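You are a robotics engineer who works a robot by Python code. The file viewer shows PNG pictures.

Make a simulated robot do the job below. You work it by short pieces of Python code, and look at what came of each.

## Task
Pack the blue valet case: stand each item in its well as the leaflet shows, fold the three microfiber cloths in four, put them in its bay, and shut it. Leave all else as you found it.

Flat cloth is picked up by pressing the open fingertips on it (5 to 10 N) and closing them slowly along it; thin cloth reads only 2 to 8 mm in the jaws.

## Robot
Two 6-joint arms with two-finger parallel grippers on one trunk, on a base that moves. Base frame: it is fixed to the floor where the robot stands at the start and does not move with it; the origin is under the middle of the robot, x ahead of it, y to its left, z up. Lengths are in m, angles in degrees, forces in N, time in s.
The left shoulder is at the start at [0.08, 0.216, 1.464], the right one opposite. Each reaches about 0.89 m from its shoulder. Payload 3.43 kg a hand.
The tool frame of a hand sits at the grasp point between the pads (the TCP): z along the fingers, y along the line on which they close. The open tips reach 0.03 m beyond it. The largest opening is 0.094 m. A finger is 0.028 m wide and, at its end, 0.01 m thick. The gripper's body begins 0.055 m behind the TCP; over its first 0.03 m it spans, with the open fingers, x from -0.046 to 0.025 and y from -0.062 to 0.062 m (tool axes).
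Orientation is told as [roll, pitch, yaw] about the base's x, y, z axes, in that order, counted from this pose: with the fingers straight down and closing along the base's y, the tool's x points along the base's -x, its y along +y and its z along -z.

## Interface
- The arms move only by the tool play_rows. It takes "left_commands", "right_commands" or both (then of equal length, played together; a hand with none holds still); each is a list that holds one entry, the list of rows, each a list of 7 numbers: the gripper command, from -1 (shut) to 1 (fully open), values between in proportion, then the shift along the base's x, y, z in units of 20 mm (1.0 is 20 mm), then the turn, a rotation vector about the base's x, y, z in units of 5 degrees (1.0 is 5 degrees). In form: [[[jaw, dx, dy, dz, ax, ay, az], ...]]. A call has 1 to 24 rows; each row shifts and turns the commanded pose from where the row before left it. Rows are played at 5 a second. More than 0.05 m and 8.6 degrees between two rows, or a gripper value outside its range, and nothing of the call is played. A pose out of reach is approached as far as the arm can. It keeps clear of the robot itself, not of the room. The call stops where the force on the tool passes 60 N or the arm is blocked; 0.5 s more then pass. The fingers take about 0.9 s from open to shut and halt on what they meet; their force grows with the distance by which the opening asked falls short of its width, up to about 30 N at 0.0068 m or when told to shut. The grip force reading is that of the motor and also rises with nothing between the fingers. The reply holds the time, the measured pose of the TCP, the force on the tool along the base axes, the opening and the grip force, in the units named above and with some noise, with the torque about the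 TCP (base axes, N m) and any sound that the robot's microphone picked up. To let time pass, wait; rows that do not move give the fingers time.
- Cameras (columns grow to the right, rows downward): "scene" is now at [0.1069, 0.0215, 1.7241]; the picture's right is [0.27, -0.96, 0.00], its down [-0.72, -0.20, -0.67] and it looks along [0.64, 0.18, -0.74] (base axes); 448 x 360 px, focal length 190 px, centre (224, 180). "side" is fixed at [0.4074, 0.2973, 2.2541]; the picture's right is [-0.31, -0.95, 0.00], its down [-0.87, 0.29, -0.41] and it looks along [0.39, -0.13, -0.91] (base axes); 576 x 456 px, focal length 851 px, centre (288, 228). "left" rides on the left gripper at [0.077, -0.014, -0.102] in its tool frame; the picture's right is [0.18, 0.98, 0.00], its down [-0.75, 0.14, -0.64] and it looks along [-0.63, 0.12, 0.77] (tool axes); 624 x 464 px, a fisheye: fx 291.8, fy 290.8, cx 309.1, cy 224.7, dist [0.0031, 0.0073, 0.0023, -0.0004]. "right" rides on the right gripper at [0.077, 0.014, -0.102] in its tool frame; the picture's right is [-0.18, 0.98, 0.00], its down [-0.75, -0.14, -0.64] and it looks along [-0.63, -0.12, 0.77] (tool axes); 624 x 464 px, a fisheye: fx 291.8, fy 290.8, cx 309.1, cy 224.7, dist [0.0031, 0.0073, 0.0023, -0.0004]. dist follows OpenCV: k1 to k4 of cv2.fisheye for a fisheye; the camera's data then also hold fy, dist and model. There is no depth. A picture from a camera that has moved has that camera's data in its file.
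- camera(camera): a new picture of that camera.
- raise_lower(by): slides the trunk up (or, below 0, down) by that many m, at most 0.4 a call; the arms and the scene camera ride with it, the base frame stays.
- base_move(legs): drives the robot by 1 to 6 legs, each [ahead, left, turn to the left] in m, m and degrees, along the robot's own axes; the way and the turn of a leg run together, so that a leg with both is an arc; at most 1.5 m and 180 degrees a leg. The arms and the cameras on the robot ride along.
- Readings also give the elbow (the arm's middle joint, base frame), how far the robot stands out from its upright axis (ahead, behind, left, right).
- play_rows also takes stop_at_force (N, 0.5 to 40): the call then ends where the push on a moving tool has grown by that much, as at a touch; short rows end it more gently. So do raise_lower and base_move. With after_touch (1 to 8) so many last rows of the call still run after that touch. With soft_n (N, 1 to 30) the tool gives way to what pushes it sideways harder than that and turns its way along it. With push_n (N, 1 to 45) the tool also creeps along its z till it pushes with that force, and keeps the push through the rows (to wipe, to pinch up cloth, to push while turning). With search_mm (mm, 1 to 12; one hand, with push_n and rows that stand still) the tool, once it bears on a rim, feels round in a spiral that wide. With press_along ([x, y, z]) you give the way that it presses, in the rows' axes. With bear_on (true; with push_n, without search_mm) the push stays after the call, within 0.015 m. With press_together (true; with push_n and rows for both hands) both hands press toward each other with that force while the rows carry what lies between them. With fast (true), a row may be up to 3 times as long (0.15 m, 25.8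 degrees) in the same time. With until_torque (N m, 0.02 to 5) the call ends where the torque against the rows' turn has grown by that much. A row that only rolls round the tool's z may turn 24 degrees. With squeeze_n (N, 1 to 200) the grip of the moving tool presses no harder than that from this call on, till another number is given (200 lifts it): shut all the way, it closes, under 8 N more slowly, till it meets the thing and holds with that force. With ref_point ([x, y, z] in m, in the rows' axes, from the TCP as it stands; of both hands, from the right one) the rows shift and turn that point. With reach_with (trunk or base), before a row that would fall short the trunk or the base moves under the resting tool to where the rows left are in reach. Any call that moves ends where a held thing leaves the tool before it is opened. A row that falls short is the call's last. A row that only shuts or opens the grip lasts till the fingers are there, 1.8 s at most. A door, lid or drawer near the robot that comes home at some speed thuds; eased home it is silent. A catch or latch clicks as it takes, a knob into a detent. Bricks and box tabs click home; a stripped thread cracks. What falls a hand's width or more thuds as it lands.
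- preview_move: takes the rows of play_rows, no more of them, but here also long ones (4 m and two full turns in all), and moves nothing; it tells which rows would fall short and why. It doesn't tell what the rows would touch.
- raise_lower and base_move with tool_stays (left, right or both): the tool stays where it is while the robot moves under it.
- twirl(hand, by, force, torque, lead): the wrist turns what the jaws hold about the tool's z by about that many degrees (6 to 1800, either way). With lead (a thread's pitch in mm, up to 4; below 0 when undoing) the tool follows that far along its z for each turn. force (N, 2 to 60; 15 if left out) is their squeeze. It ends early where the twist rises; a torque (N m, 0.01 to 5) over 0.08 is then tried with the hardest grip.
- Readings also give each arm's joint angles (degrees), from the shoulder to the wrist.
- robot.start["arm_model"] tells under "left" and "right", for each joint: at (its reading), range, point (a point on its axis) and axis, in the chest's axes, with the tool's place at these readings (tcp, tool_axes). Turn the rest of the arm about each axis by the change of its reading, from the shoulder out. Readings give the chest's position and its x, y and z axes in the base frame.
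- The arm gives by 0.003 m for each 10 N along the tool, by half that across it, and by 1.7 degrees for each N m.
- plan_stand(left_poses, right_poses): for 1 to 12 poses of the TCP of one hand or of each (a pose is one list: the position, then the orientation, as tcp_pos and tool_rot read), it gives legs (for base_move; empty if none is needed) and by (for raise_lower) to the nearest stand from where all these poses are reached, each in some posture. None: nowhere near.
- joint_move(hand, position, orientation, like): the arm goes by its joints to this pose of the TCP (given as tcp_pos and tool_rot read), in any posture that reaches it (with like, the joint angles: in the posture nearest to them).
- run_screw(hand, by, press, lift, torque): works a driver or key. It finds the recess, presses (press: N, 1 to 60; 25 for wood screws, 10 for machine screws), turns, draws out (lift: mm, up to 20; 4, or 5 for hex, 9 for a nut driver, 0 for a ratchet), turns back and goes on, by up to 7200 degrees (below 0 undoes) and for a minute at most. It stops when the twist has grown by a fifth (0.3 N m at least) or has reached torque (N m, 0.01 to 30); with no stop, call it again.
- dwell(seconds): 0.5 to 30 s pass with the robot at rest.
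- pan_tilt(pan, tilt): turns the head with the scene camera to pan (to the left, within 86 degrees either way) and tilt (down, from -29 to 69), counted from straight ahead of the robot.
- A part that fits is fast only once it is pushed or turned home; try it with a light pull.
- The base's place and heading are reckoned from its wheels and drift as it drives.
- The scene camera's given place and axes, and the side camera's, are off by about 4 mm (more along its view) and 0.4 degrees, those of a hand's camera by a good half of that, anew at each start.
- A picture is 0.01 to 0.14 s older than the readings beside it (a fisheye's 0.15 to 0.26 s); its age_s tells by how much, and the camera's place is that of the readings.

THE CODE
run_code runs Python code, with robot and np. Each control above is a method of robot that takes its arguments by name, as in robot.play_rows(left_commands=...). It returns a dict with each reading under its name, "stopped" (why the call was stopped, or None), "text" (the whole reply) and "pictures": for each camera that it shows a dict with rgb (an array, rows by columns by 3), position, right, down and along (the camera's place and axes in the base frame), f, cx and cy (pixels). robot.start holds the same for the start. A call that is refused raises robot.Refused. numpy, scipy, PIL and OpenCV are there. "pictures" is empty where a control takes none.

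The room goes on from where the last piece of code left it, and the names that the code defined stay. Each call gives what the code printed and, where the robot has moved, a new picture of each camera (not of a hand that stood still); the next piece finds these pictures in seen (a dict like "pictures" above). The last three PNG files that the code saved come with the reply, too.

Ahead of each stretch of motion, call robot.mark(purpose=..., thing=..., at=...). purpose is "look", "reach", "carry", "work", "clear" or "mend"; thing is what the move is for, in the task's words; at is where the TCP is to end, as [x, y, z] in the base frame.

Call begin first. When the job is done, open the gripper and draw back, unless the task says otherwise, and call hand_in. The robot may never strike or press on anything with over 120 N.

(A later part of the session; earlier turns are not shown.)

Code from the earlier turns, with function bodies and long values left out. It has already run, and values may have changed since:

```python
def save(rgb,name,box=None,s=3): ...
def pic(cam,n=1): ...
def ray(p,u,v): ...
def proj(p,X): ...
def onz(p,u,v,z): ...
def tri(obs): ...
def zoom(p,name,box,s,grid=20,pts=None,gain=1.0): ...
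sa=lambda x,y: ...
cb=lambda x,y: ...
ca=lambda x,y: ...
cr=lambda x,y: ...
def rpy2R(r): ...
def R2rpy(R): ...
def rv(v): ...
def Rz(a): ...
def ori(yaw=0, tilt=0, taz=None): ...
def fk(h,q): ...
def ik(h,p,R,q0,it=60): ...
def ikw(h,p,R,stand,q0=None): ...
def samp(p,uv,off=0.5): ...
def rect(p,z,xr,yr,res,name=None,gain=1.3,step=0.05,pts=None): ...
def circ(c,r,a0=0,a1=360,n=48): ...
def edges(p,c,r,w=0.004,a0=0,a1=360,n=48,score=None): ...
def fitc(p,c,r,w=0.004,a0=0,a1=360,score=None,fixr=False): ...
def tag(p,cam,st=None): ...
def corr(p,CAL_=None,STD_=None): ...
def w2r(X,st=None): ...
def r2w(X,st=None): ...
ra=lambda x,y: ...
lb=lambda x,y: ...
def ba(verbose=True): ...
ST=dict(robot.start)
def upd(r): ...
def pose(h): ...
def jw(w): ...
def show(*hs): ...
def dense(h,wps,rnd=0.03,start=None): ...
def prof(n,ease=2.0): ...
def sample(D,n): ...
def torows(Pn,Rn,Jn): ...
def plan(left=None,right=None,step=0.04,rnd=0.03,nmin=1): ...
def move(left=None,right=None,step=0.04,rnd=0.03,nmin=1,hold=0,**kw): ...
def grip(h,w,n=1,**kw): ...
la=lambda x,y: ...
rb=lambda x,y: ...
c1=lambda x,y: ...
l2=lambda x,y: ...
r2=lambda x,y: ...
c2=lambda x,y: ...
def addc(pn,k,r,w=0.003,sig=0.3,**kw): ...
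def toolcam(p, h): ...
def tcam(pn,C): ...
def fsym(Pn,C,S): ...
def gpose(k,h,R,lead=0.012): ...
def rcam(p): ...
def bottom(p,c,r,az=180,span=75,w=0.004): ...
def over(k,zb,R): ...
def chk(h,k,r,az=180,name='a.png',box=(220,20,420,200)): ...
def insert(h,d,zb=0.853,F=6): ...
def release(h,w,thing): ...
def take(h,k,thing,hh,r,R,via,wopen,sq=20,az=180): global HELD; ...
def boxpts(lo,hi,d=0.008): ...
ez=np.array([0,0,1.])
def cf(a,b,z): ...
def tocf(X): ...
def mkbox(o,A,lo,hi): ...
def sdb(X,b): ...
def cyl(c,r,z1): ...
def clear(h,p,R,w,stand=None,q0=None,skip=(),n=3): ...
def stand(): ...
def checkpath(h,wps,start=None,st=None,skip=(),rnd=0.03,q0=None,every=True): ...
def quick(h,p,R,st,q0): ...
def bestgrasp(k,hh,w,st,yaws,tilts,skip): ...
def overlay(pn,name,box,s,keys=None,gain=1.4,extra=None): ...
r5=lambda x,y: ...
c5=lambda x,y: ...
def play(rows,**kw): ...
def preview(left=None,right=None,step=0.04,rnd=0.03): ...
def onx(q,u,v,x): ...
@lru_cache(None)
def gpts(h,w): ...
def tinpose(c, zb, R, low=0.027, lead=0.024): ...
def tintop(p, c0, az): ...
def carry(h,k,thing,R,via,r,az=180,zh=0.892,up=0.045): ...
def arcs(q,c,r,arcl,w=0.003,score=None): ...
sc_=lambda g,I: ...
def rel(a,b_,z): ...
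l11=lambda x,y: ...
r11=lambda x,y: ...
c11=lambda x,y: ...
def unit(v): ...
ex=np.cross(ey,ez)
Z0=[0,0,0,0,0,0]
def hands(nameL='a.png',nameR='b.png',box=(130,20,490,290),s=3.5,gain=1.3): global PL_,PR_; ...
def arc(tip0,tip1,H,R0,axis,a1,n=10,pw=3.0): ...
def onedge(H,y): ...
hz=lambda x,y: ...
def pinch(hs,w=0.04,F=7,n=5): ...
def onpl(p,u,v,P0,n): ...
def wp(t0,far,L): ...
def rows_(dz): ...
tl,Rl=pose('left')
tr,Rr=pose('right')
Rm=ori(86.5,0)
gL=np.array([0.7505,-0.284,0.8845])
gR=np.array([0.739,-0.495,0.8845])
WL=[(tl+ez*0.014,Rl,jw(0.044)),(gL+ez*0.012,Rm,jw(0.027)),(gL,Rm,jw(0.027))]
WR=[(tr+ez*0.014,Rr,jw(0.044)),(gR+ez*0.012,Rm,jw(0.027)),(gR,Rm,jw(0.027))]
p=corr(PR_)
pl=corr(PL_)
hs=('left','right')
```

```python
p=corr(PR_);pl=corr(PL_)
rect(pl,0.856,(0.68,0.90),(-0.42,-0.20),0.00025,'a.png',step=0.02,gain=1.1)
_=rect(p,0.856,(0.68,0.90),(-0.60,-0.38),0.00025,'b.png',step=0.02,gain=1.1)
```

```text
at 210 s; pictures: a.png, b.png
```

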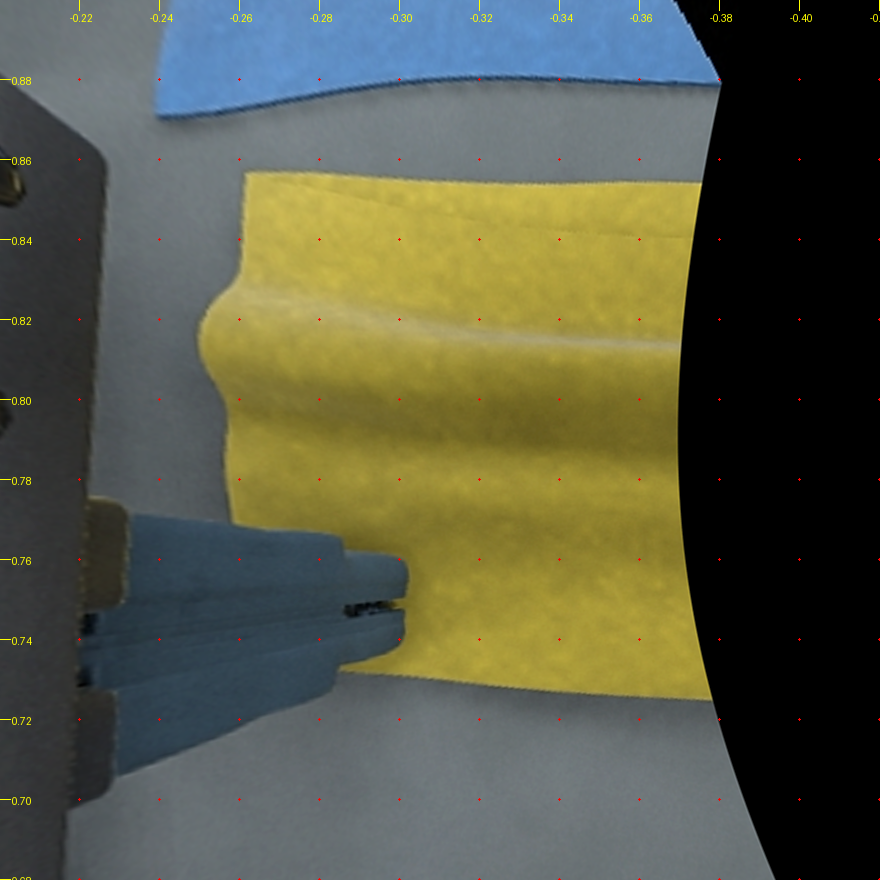

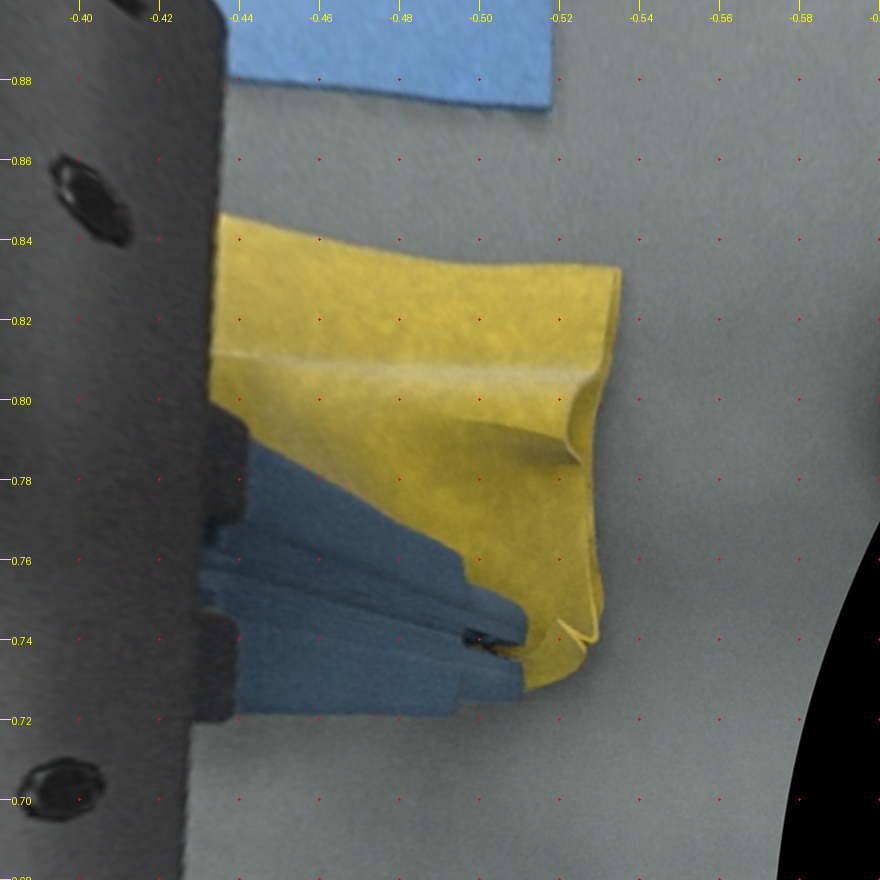

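```python
tl,Rl=pose('left');tr,Rr=pose('right')
gL=np.array([0.811,-0.288,0.8845]);gR=np.array([0.797,-0.495,0.8845])
robot.mark(purpose='mend',thing='yellow microfiber cloth',at=list(gL))
play({h:[[jw(0.016),0,0,0.15,0,0,0],[jw(0.016)]+Z0] for h in hs})
WL=[(tl+ez*0.035,Rm,jw(0.03)),(gL+ez*0.033,Rm,jw(0.052)),(gL,Rm,jw(0.052))]
WR=[(tr+ez*0.035,Rm,jw(0.03)),(gR+ez*0.033,Rm,jw(0.052)),(gR,Rm,jw(0.052))]
r=move(WL,WR,step=0.022,rnd=0.012);show('left','right');hands()
```

```text
t 213.1 stopped None base [0.3323, -0.4003, 3.5] chest [0.3343, -0.4007, 1.4628]
  left [0.8117, -0.2881, 0.8839] [0.2, 0.0, 86.5] F [1.5, 0.5, -0.5] T [-0.14, 0.22, -0.08] w 0.052 0.1 q [-18.0, 11.1, 0.0, 81.0, 0.0, -92.4, 101.2]
  right [0.7971, -0.4951, 0.8838] [0.2, -0.1, 86.6] F [-0.2, -1.2, 0.2] T [0.06, -0.18, 0.14] w 0.052 0.2 q [-14.0, 5.2, 0.0, 88.6, 0.1, -93.9, -69.3]
at 213 s; pictures: scene, right, left, side, a.png, b.png
```

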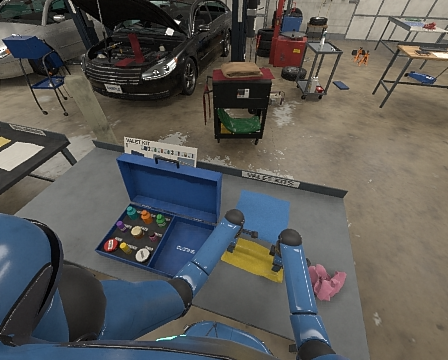

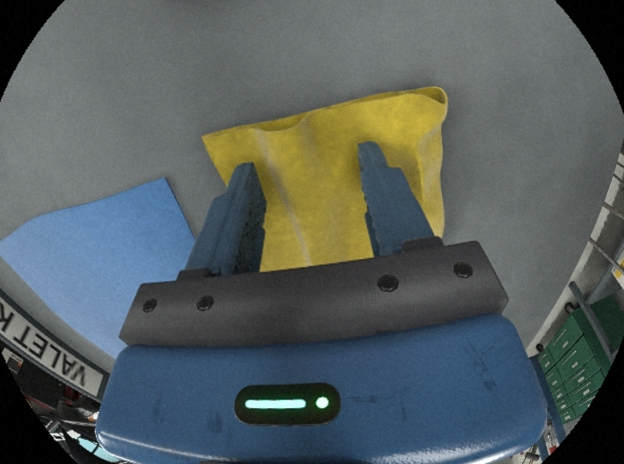

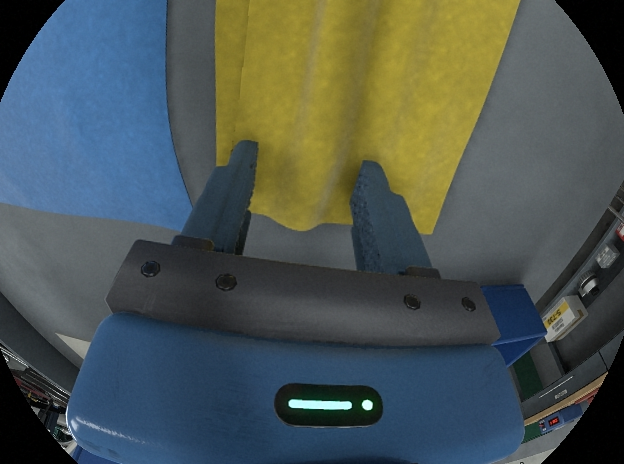

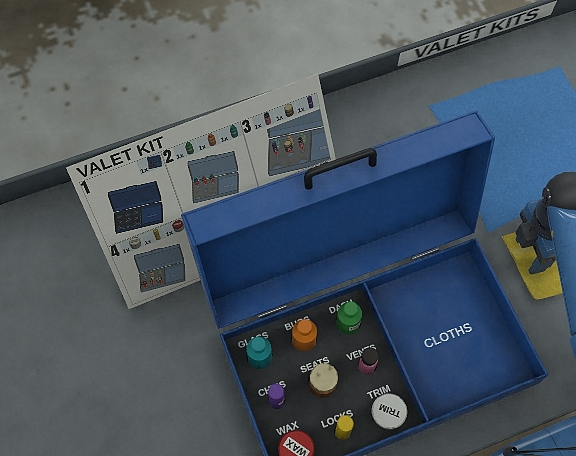

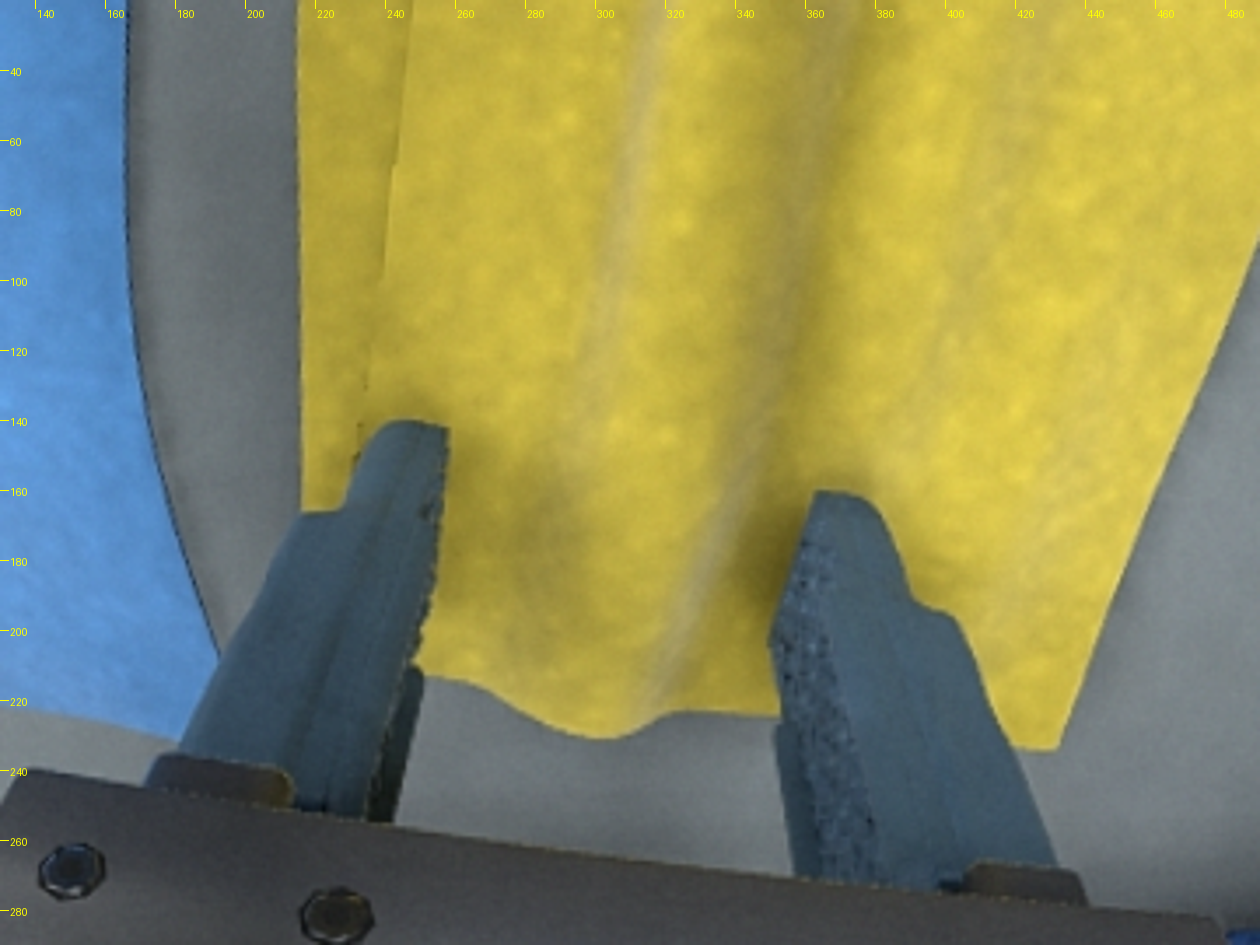

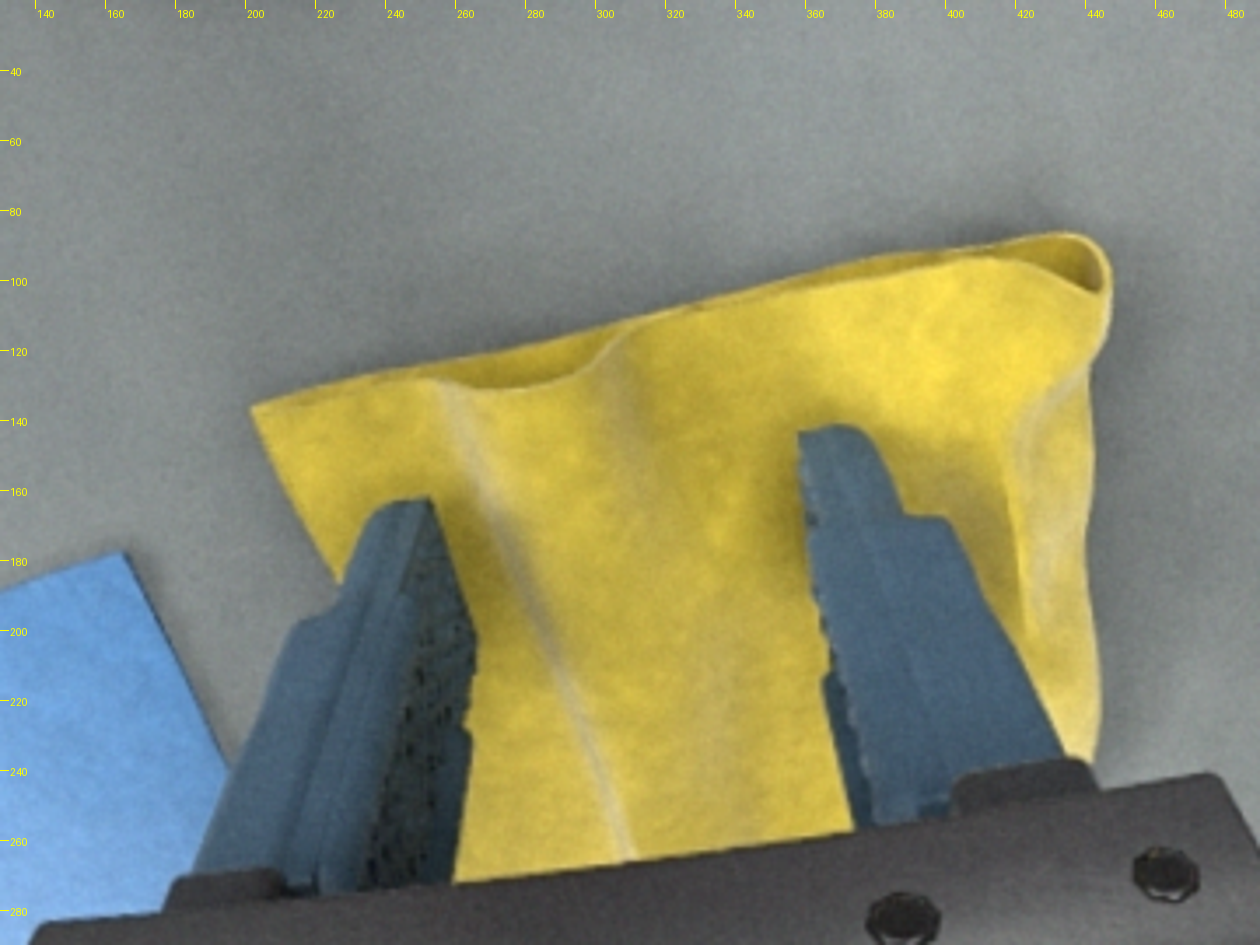

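```python
r=play({h:[[jw(0.052)]+Z0]*3 for h in hs},push_n=6);show(*hs)
r=play({h:[[jw(w)]+Z0 for w in (0.04,0.028,0.016,0.0)] for h in hs});show(*hs);print(r['text'])
hands()
```

```text
t 213.9 stopped None base [0.3323, -0.4003, 3.5] chest [0.333, -0.4006, 1.4629]
  left [0.8115, -0.2882, 0.882] [0.0, -0.1, 86.6] F [-0.4, 1.9, 5.4] T [-0.05, 0.08, 0.1] w 0.052 0.0 q [-18.1, 11.2, 0.0, 80.5, -0.1, -91.7, 101.3]
  right [0.7972, -0.4949, 0.8824] [-0.2, -0.1, 86.6] F [-1.6, -2.2, 5.8] T [0.17, -0.15, 0.09] w 0.052 0.1 q [-14.0, 5.1, 0.0, 88.3, 0.0, -93.2, -69.2]
t 217.9 stopped None base [0.3323, -0.4003, 3.5] chest [0.333, -0.401, 1.4628]
  left [0.8115, -0.2883, 0.8822] [-0.1, -0.1, 86.6] F [2.6, -0.6, 5.3] T [-0.08, 0.38, 0.02] w 0.0095 26.2 q [-18.0, 11.1, 0.0, 80.6, -0.1, -91.7, 101.3]
  right [0.7966, -0.4948, 0.8824] [0.0, 0.2, 86.6] F [-2.3, -1.2, 4.0] T [0.22, -0.12, 0.1] w 0.0032 29.6 q [-14.2, 5.2, 0.0, 88.2, -0.2, -93.5, -69.1]
time_s: 217.9
left_tcp_pos: [0.8115, -0.2883, 0.8822]
left_tool_rot: [-0.1, -0.1, 86.6]
left_ft_force: [2.6, -0.6, 5.3]
left_mean force: [1.02, 0.35, 4.74]
left_wrist_torque: [-0.08, 0.38, 0.02]
left_gripper_width: 0.0095
left_finger_force: 26.2
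left_joint angles: [-18.0, 11.1, 0.0, 80.6, -0.1, -91.7, 101.3]
left_elbow: [0.504, -0.208, 1.114]
right_tcp_pos: [0.7966, -0.4948, 0.8824]
right_tool_rot: [0.0, 0.2, 86.6]
right_ft_force: [-2.3, -1.2, 4.0]
right_mean force: [-1.39, -1.54, 4.47]
right_wrist_torque: [0.22, -0.12, 0.1]
right_gripper_width: 0.0032
right_finger_force: 29.6
right_joint angles: [-14.2, 5.2, 0.0, 88.2, -0.2, -93.5, -69.1]
right_elbow: [0.493, -0.59, 1.105]
left joints allow a turn about the tool's z of: [270.0, -70.0]
right joints allow a turn about the tool's z of: [240.0, -100.0]
trunk travel left (down, up): [-0.794, 0.046]
robot x, y, heading: [0.3323, -0.4003, 3.5]
stands out: [0.53, 0.4, 0.37, 0.34]
chest position: [0.333, -0.401, 1.4628]
chest axes: [[0.9983, 0.0585, 0.0007], [-0.0585, 0.9983, 0.0002], [-0.0007, -0.0002, 1.0]]
head pan, tilt: [15.7, 48.1]
at 218 s; pictures: scene, right, left, side, a.png, b.png
```

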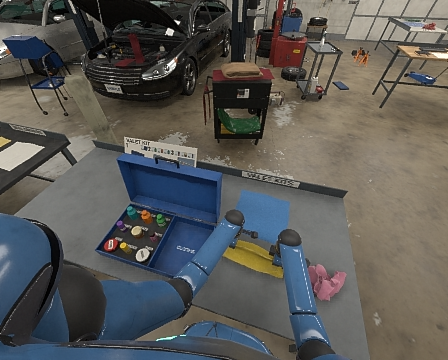

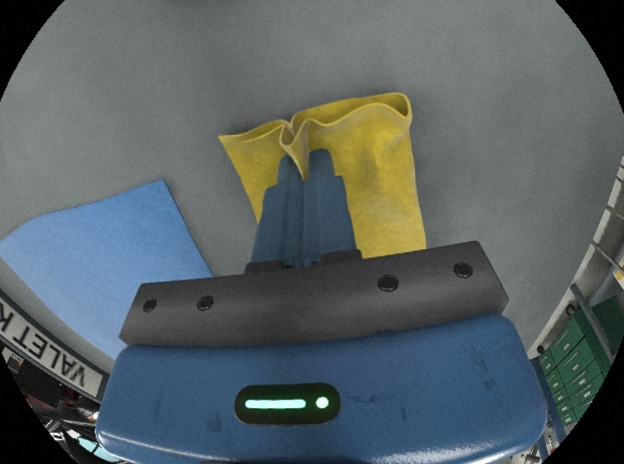

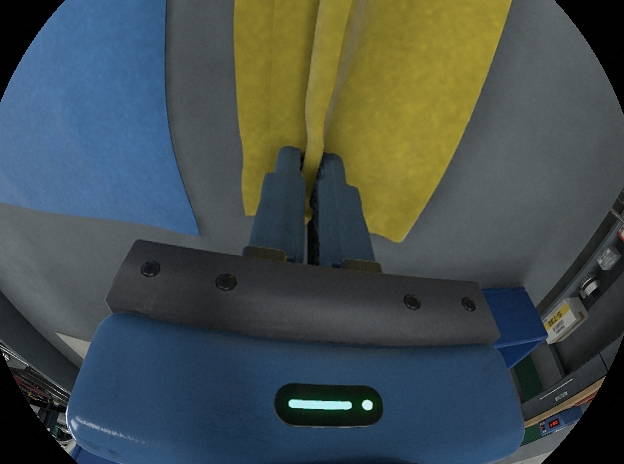

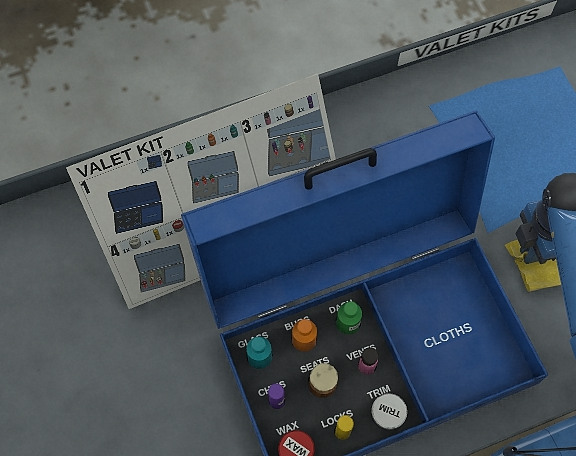

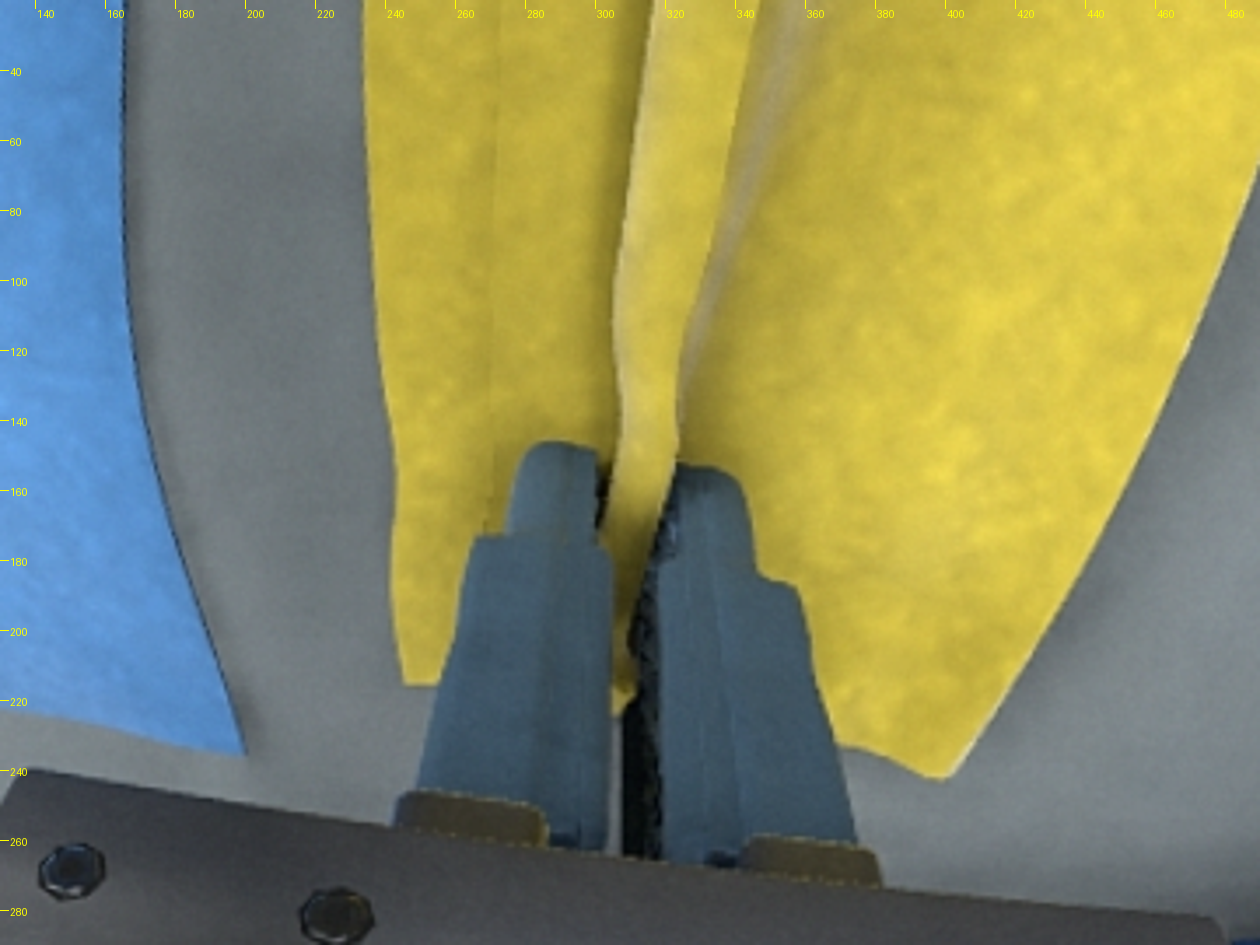

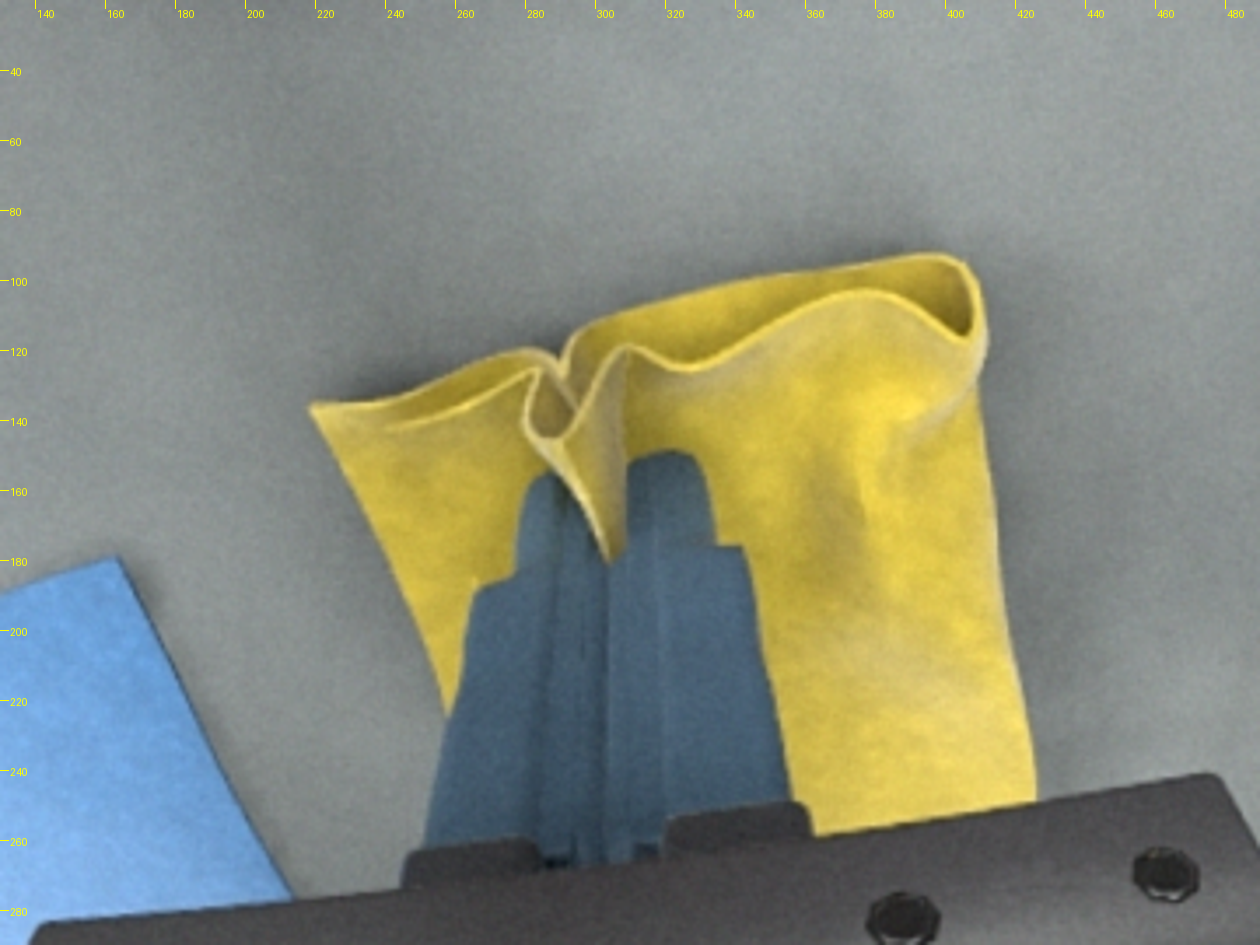

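```python
p=corr(PR_);pl=corr(PL_)
c0=onz(p,219,135,0.853);c1=onz(p,396,93,0.853);print(c0,c1)
n=np.array([0,1,0.])
for nm,uv in dict(topapex=(286,145),botapex=(295,136),botfootL=(282,120),botfootR=(298,112),loop=(406,116),wave=(325,125)).items():
    print(nm,onpl(p,*uv,c0,n).round(4),onpl(p,*uv,c0+n*0.004,n).round(4))
zoom(PR_,'a.png',(250,90,350,190),11,grid=10,gain=1.1)
zoom(PL_,'b.png',(250,120,370,240),9,grid=10,gain=1.3)
ps=pic('side',3);zoom(ps,'c.png',(480,200,576,310),9,gain=1.3)
```

```text
[ 0.8333 -0.5308  0.853 ] [ 0.7451 -0.5311  0.853 ]
topapex [ 0.7956 -0.5308  0.8886] [ 0.7975 -0.5268  0.879 ]
botapex [ 0.7925 -0.5308  0.8818] [ 0.7941 -0.5268  0.8715]
botfootL [ 0.7998 -0.5308  0.8577] [ 0.802  -0.5268  0.845 ]
botfootR [ 0.7924 -0.5308  0.8513] [ 0.7939 -0.5268  0.838 ]
loop [ 0.7496 -0.5308  0.8838] [ 0.7469 -0.5268  0.8737]
wave [ 0.7805 -0.5308  0.8773] [ 0.7809 -0.5268  0.8666]
at 218 s; pictures: a.png, b.png, c.png
```

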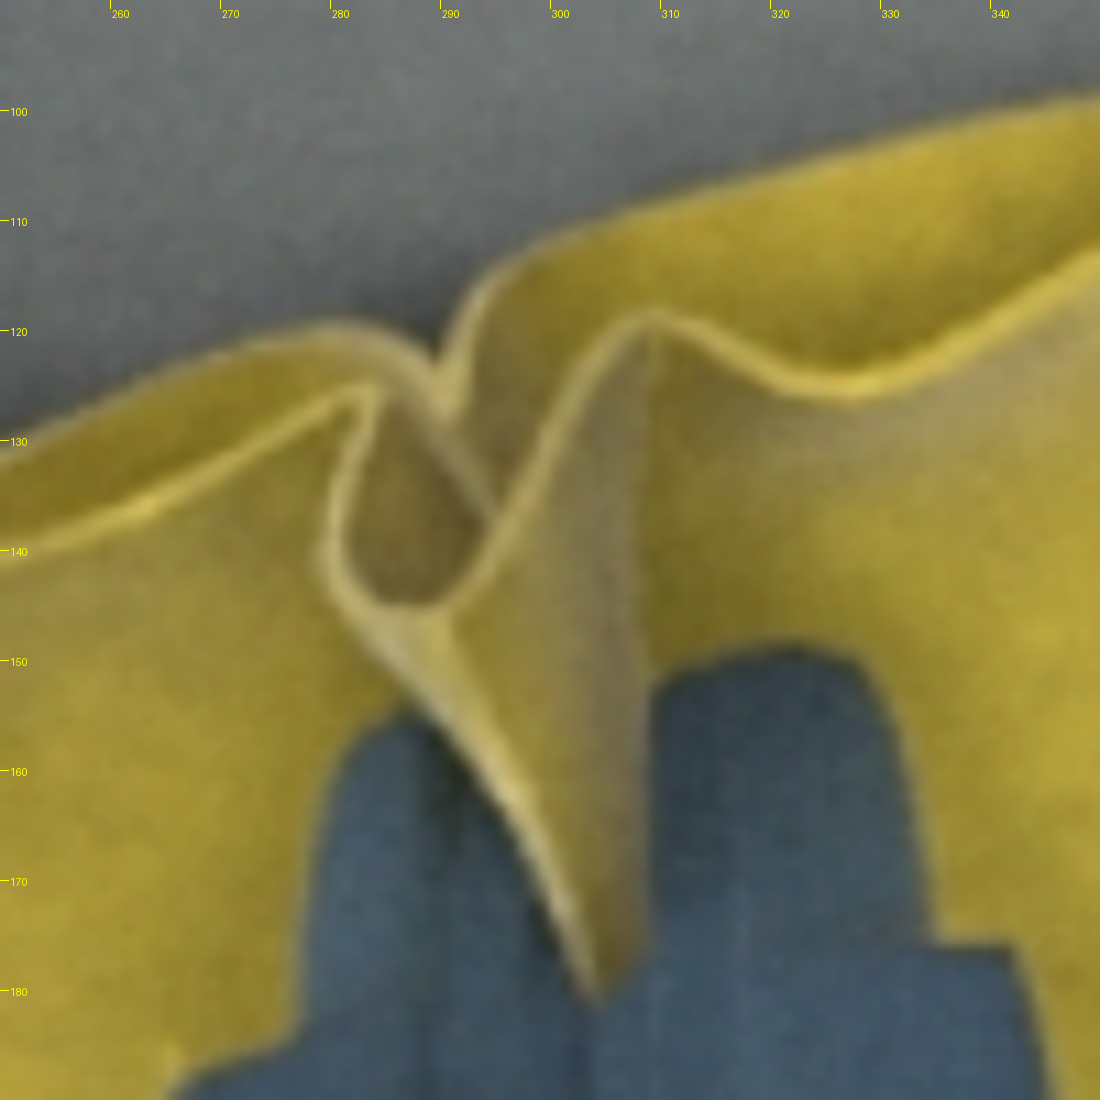

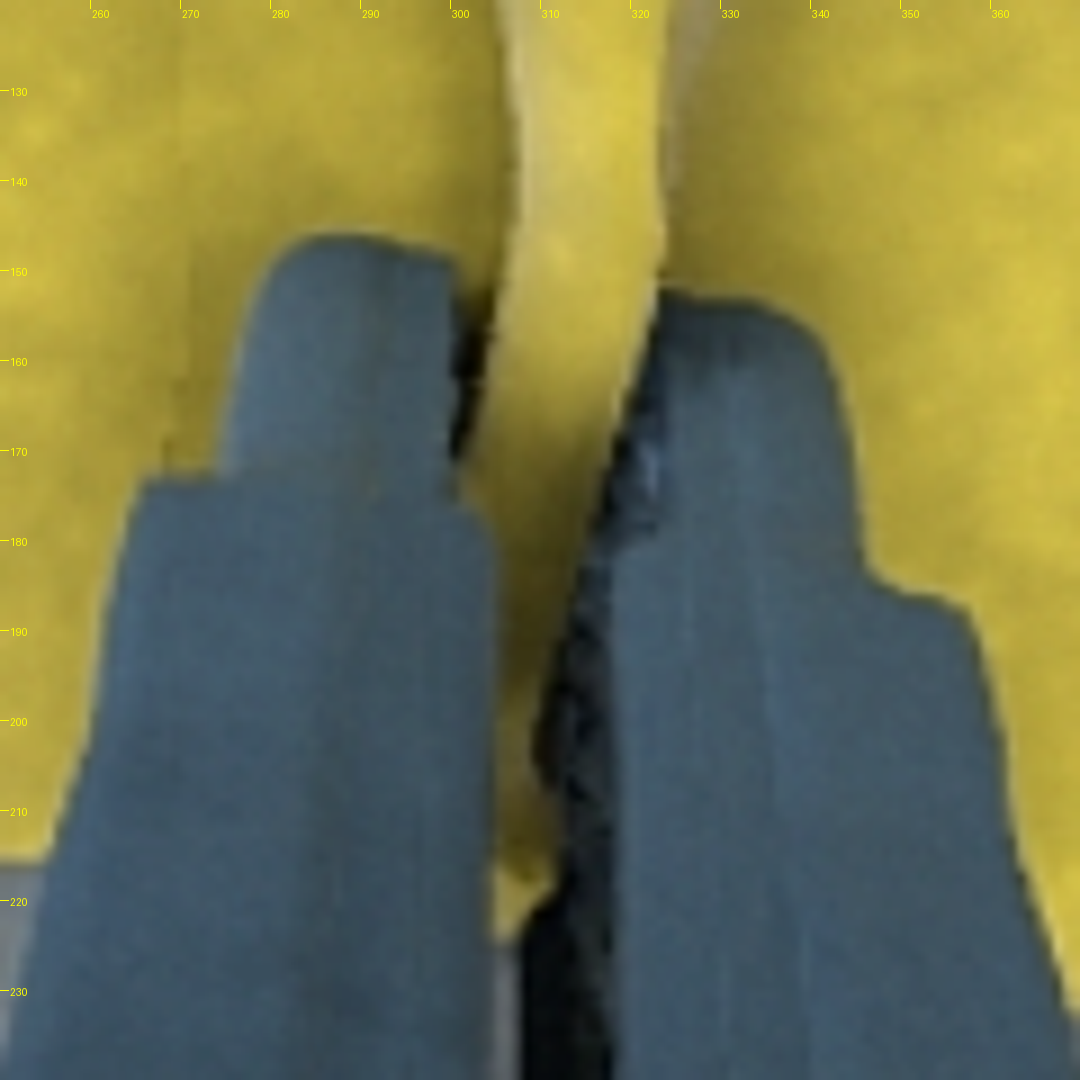

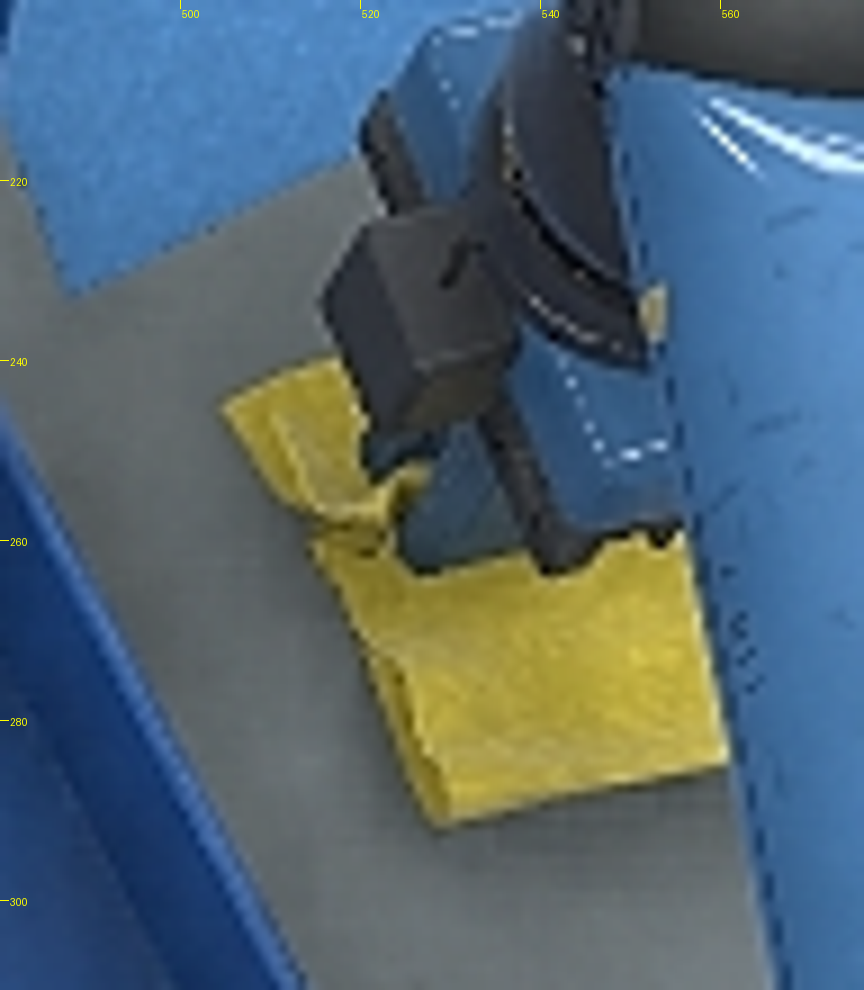

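```python
robot.mark(purpose='mend',thing='yellow microfiber cloth',at=list(pose('left')[0]+ez*0.016))
r=play({h:[[jw(0.019),0,0,0.15,0,0,0],[jw(0.019),0,0,0.05,0,0,0],[jw(0.019),0,0,0.3,0,0,0],[jw(0.019),0,0,0.33,0,0,0]] for h in hs});show(*hs)
hands(box=(220,80,420,240),s=6)
```

```text
t 219.3 stopped None base [0.3323, -0.4003, 3.5] chest [0.3343, -0.4007, 1.4628]
  left [0.8112, -0.2875, 0.896] [0.0, -0.1, 86.6] F [3.9, -2.2, 1.3] T [0.37, 0.68, -0.09] w 0.0165 0.0 q [-18.0, 10.8, 0.0, 83.6, -0.1, -94.4, 101.2]
  right [0.7972, -0.4948, 0.8964] [0.0, 0.1, 86.6] F [-0.9, -0.4, -1.5] T [-0.1, -0.14, 0.02] w 0.0192 0.1 q [-14.2, 5.0, 0.0, 91.0, -0.2, -96.0, -69.1]
at 219 s; pictures: scene, right, left, side, a.png, b.png
```

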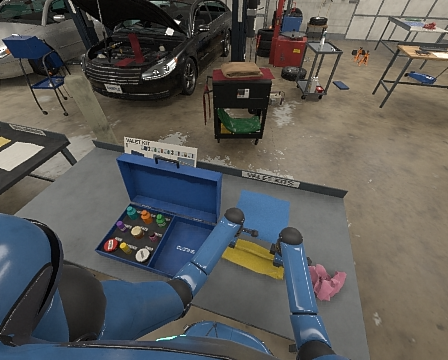

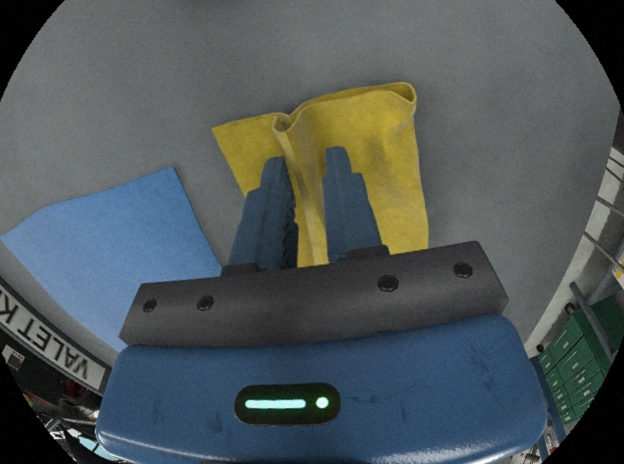

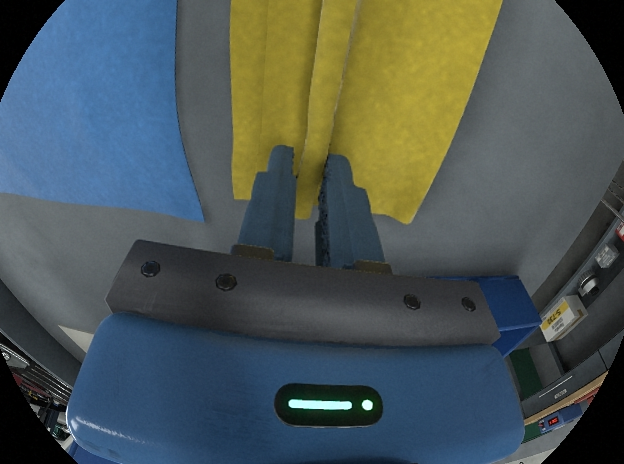

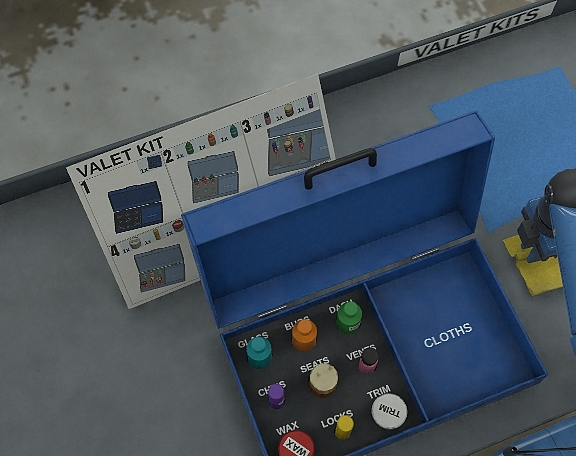

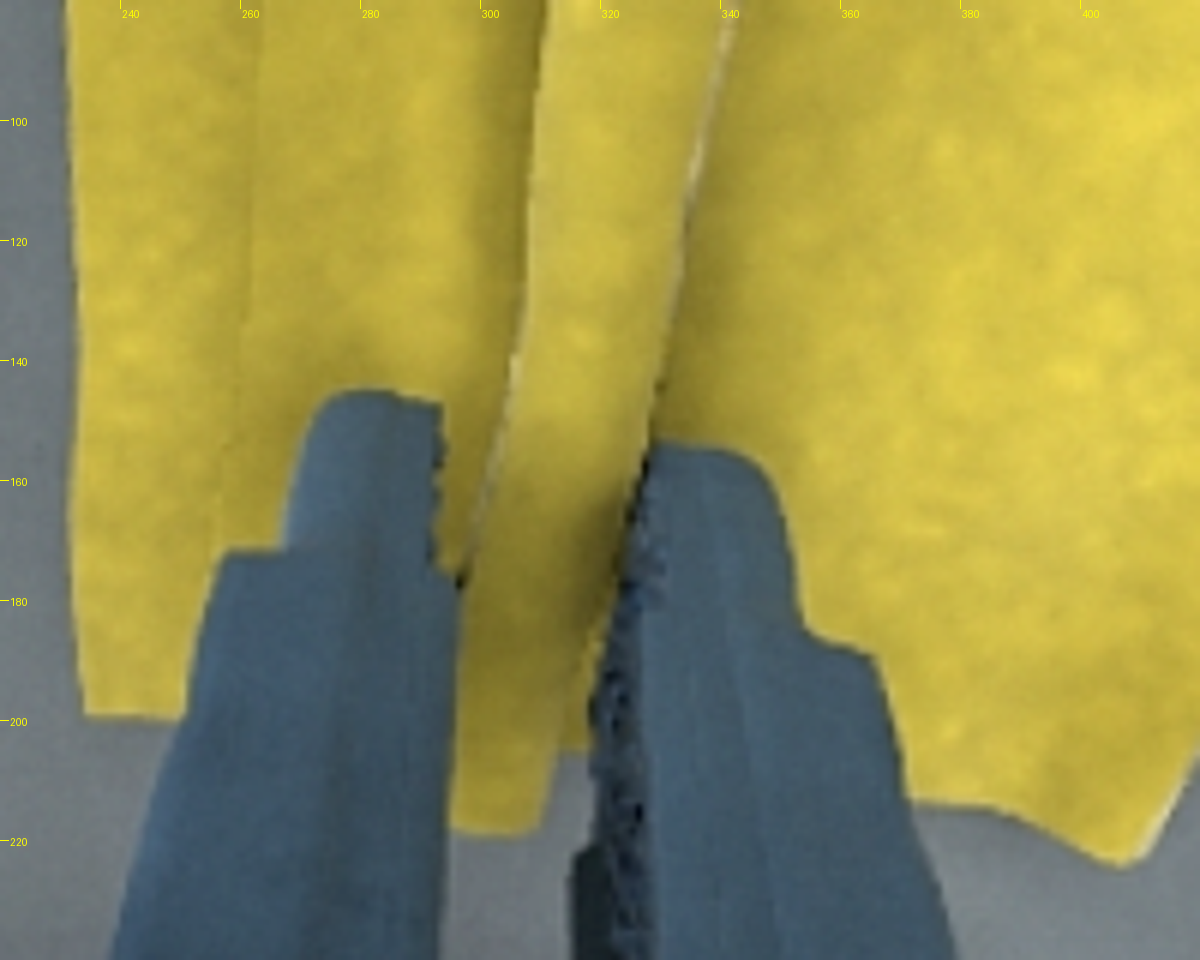

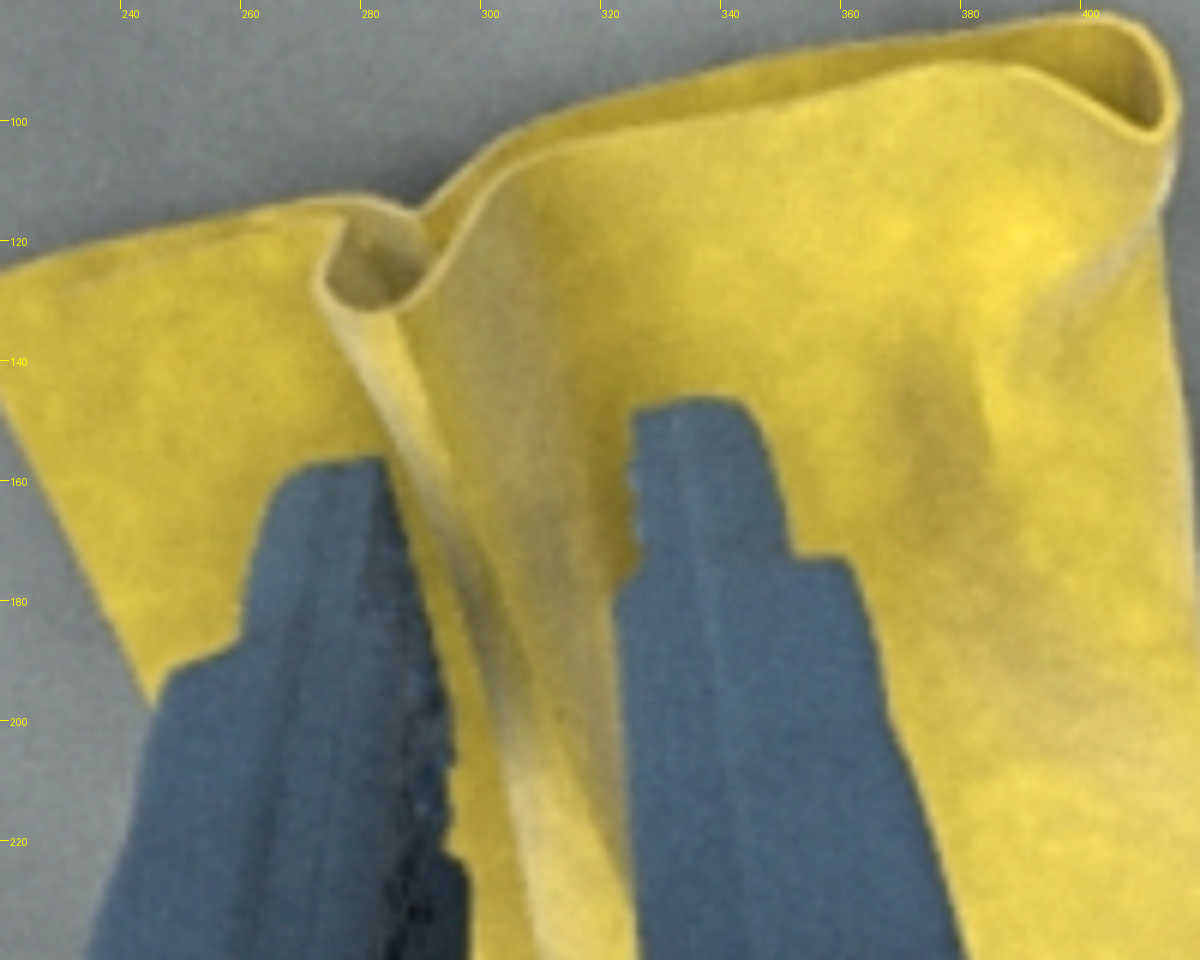

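```python
r=play({h:[[-1]+Z0] for h in hs});show(*hs)
if min(ST[h+'_finger_force'] for h in hs)>20:
    tl,Rl=pose('left');tr,Rr=pose('right')
    r=move([(tl+[-0.015,0,0.035],Rm,-1)],[(tr+[-0.015,0,0.035],Rm,-1)],step=0.02);show(*hs)
hands()
```

```text
t 220.1 stopped None base [0.3323, -0.4003, 3.5] chest [0.3342, -0.4007, 1.4628]
  left [0.8114, -0.2875, 0.8969] [0.0, -0.1, 86.6] F [3.2, -2.0, 0.4] T [0.28, 0.58, -0.1] w 0.0 20.4 q [-18.0, 10.8, 0.0, 83.8, -0.1, -94.6, 101.2]
  right [0.7972, -0.4948, 0.8966] [0.0, 0.2, 86.6] F [-1.3, -0.7, -1.2] T [-0.01, -0.29, -0.07] w 0.0022 29.9 q [-14.2, 5.1, 0.0, 91.0, -0.2, -96.1, -69.1]
t 221.3 stopped None base [0.3323, -0.4003, 3.5] chest [0.3343, -0.4008, 1.4628]
  left [0.7961, -0.2884, 0.9315] [0.0, -0.1, 86.6] F [-0.3, -1.6, -0.5] T [0.37, 0.0, 0.0] w 0.0 20.8 q [-18.7, 8.5, 0.0, 92.9, -0.1, -101.4, 101.9]
  right [0.7819, -0.4954, 0.9315] [0.0, -0.4, 86.6] F [-0.6, -2.1, -2.2] T [0.35, -0.05, 0.06] w 0.0022 29.9 q [-14.5, 2.9, 0.0, 99.8, 0.4, -102.6, -68.7]
at 221 s; pictures: scene, right, left, side, a.png, b.png
```

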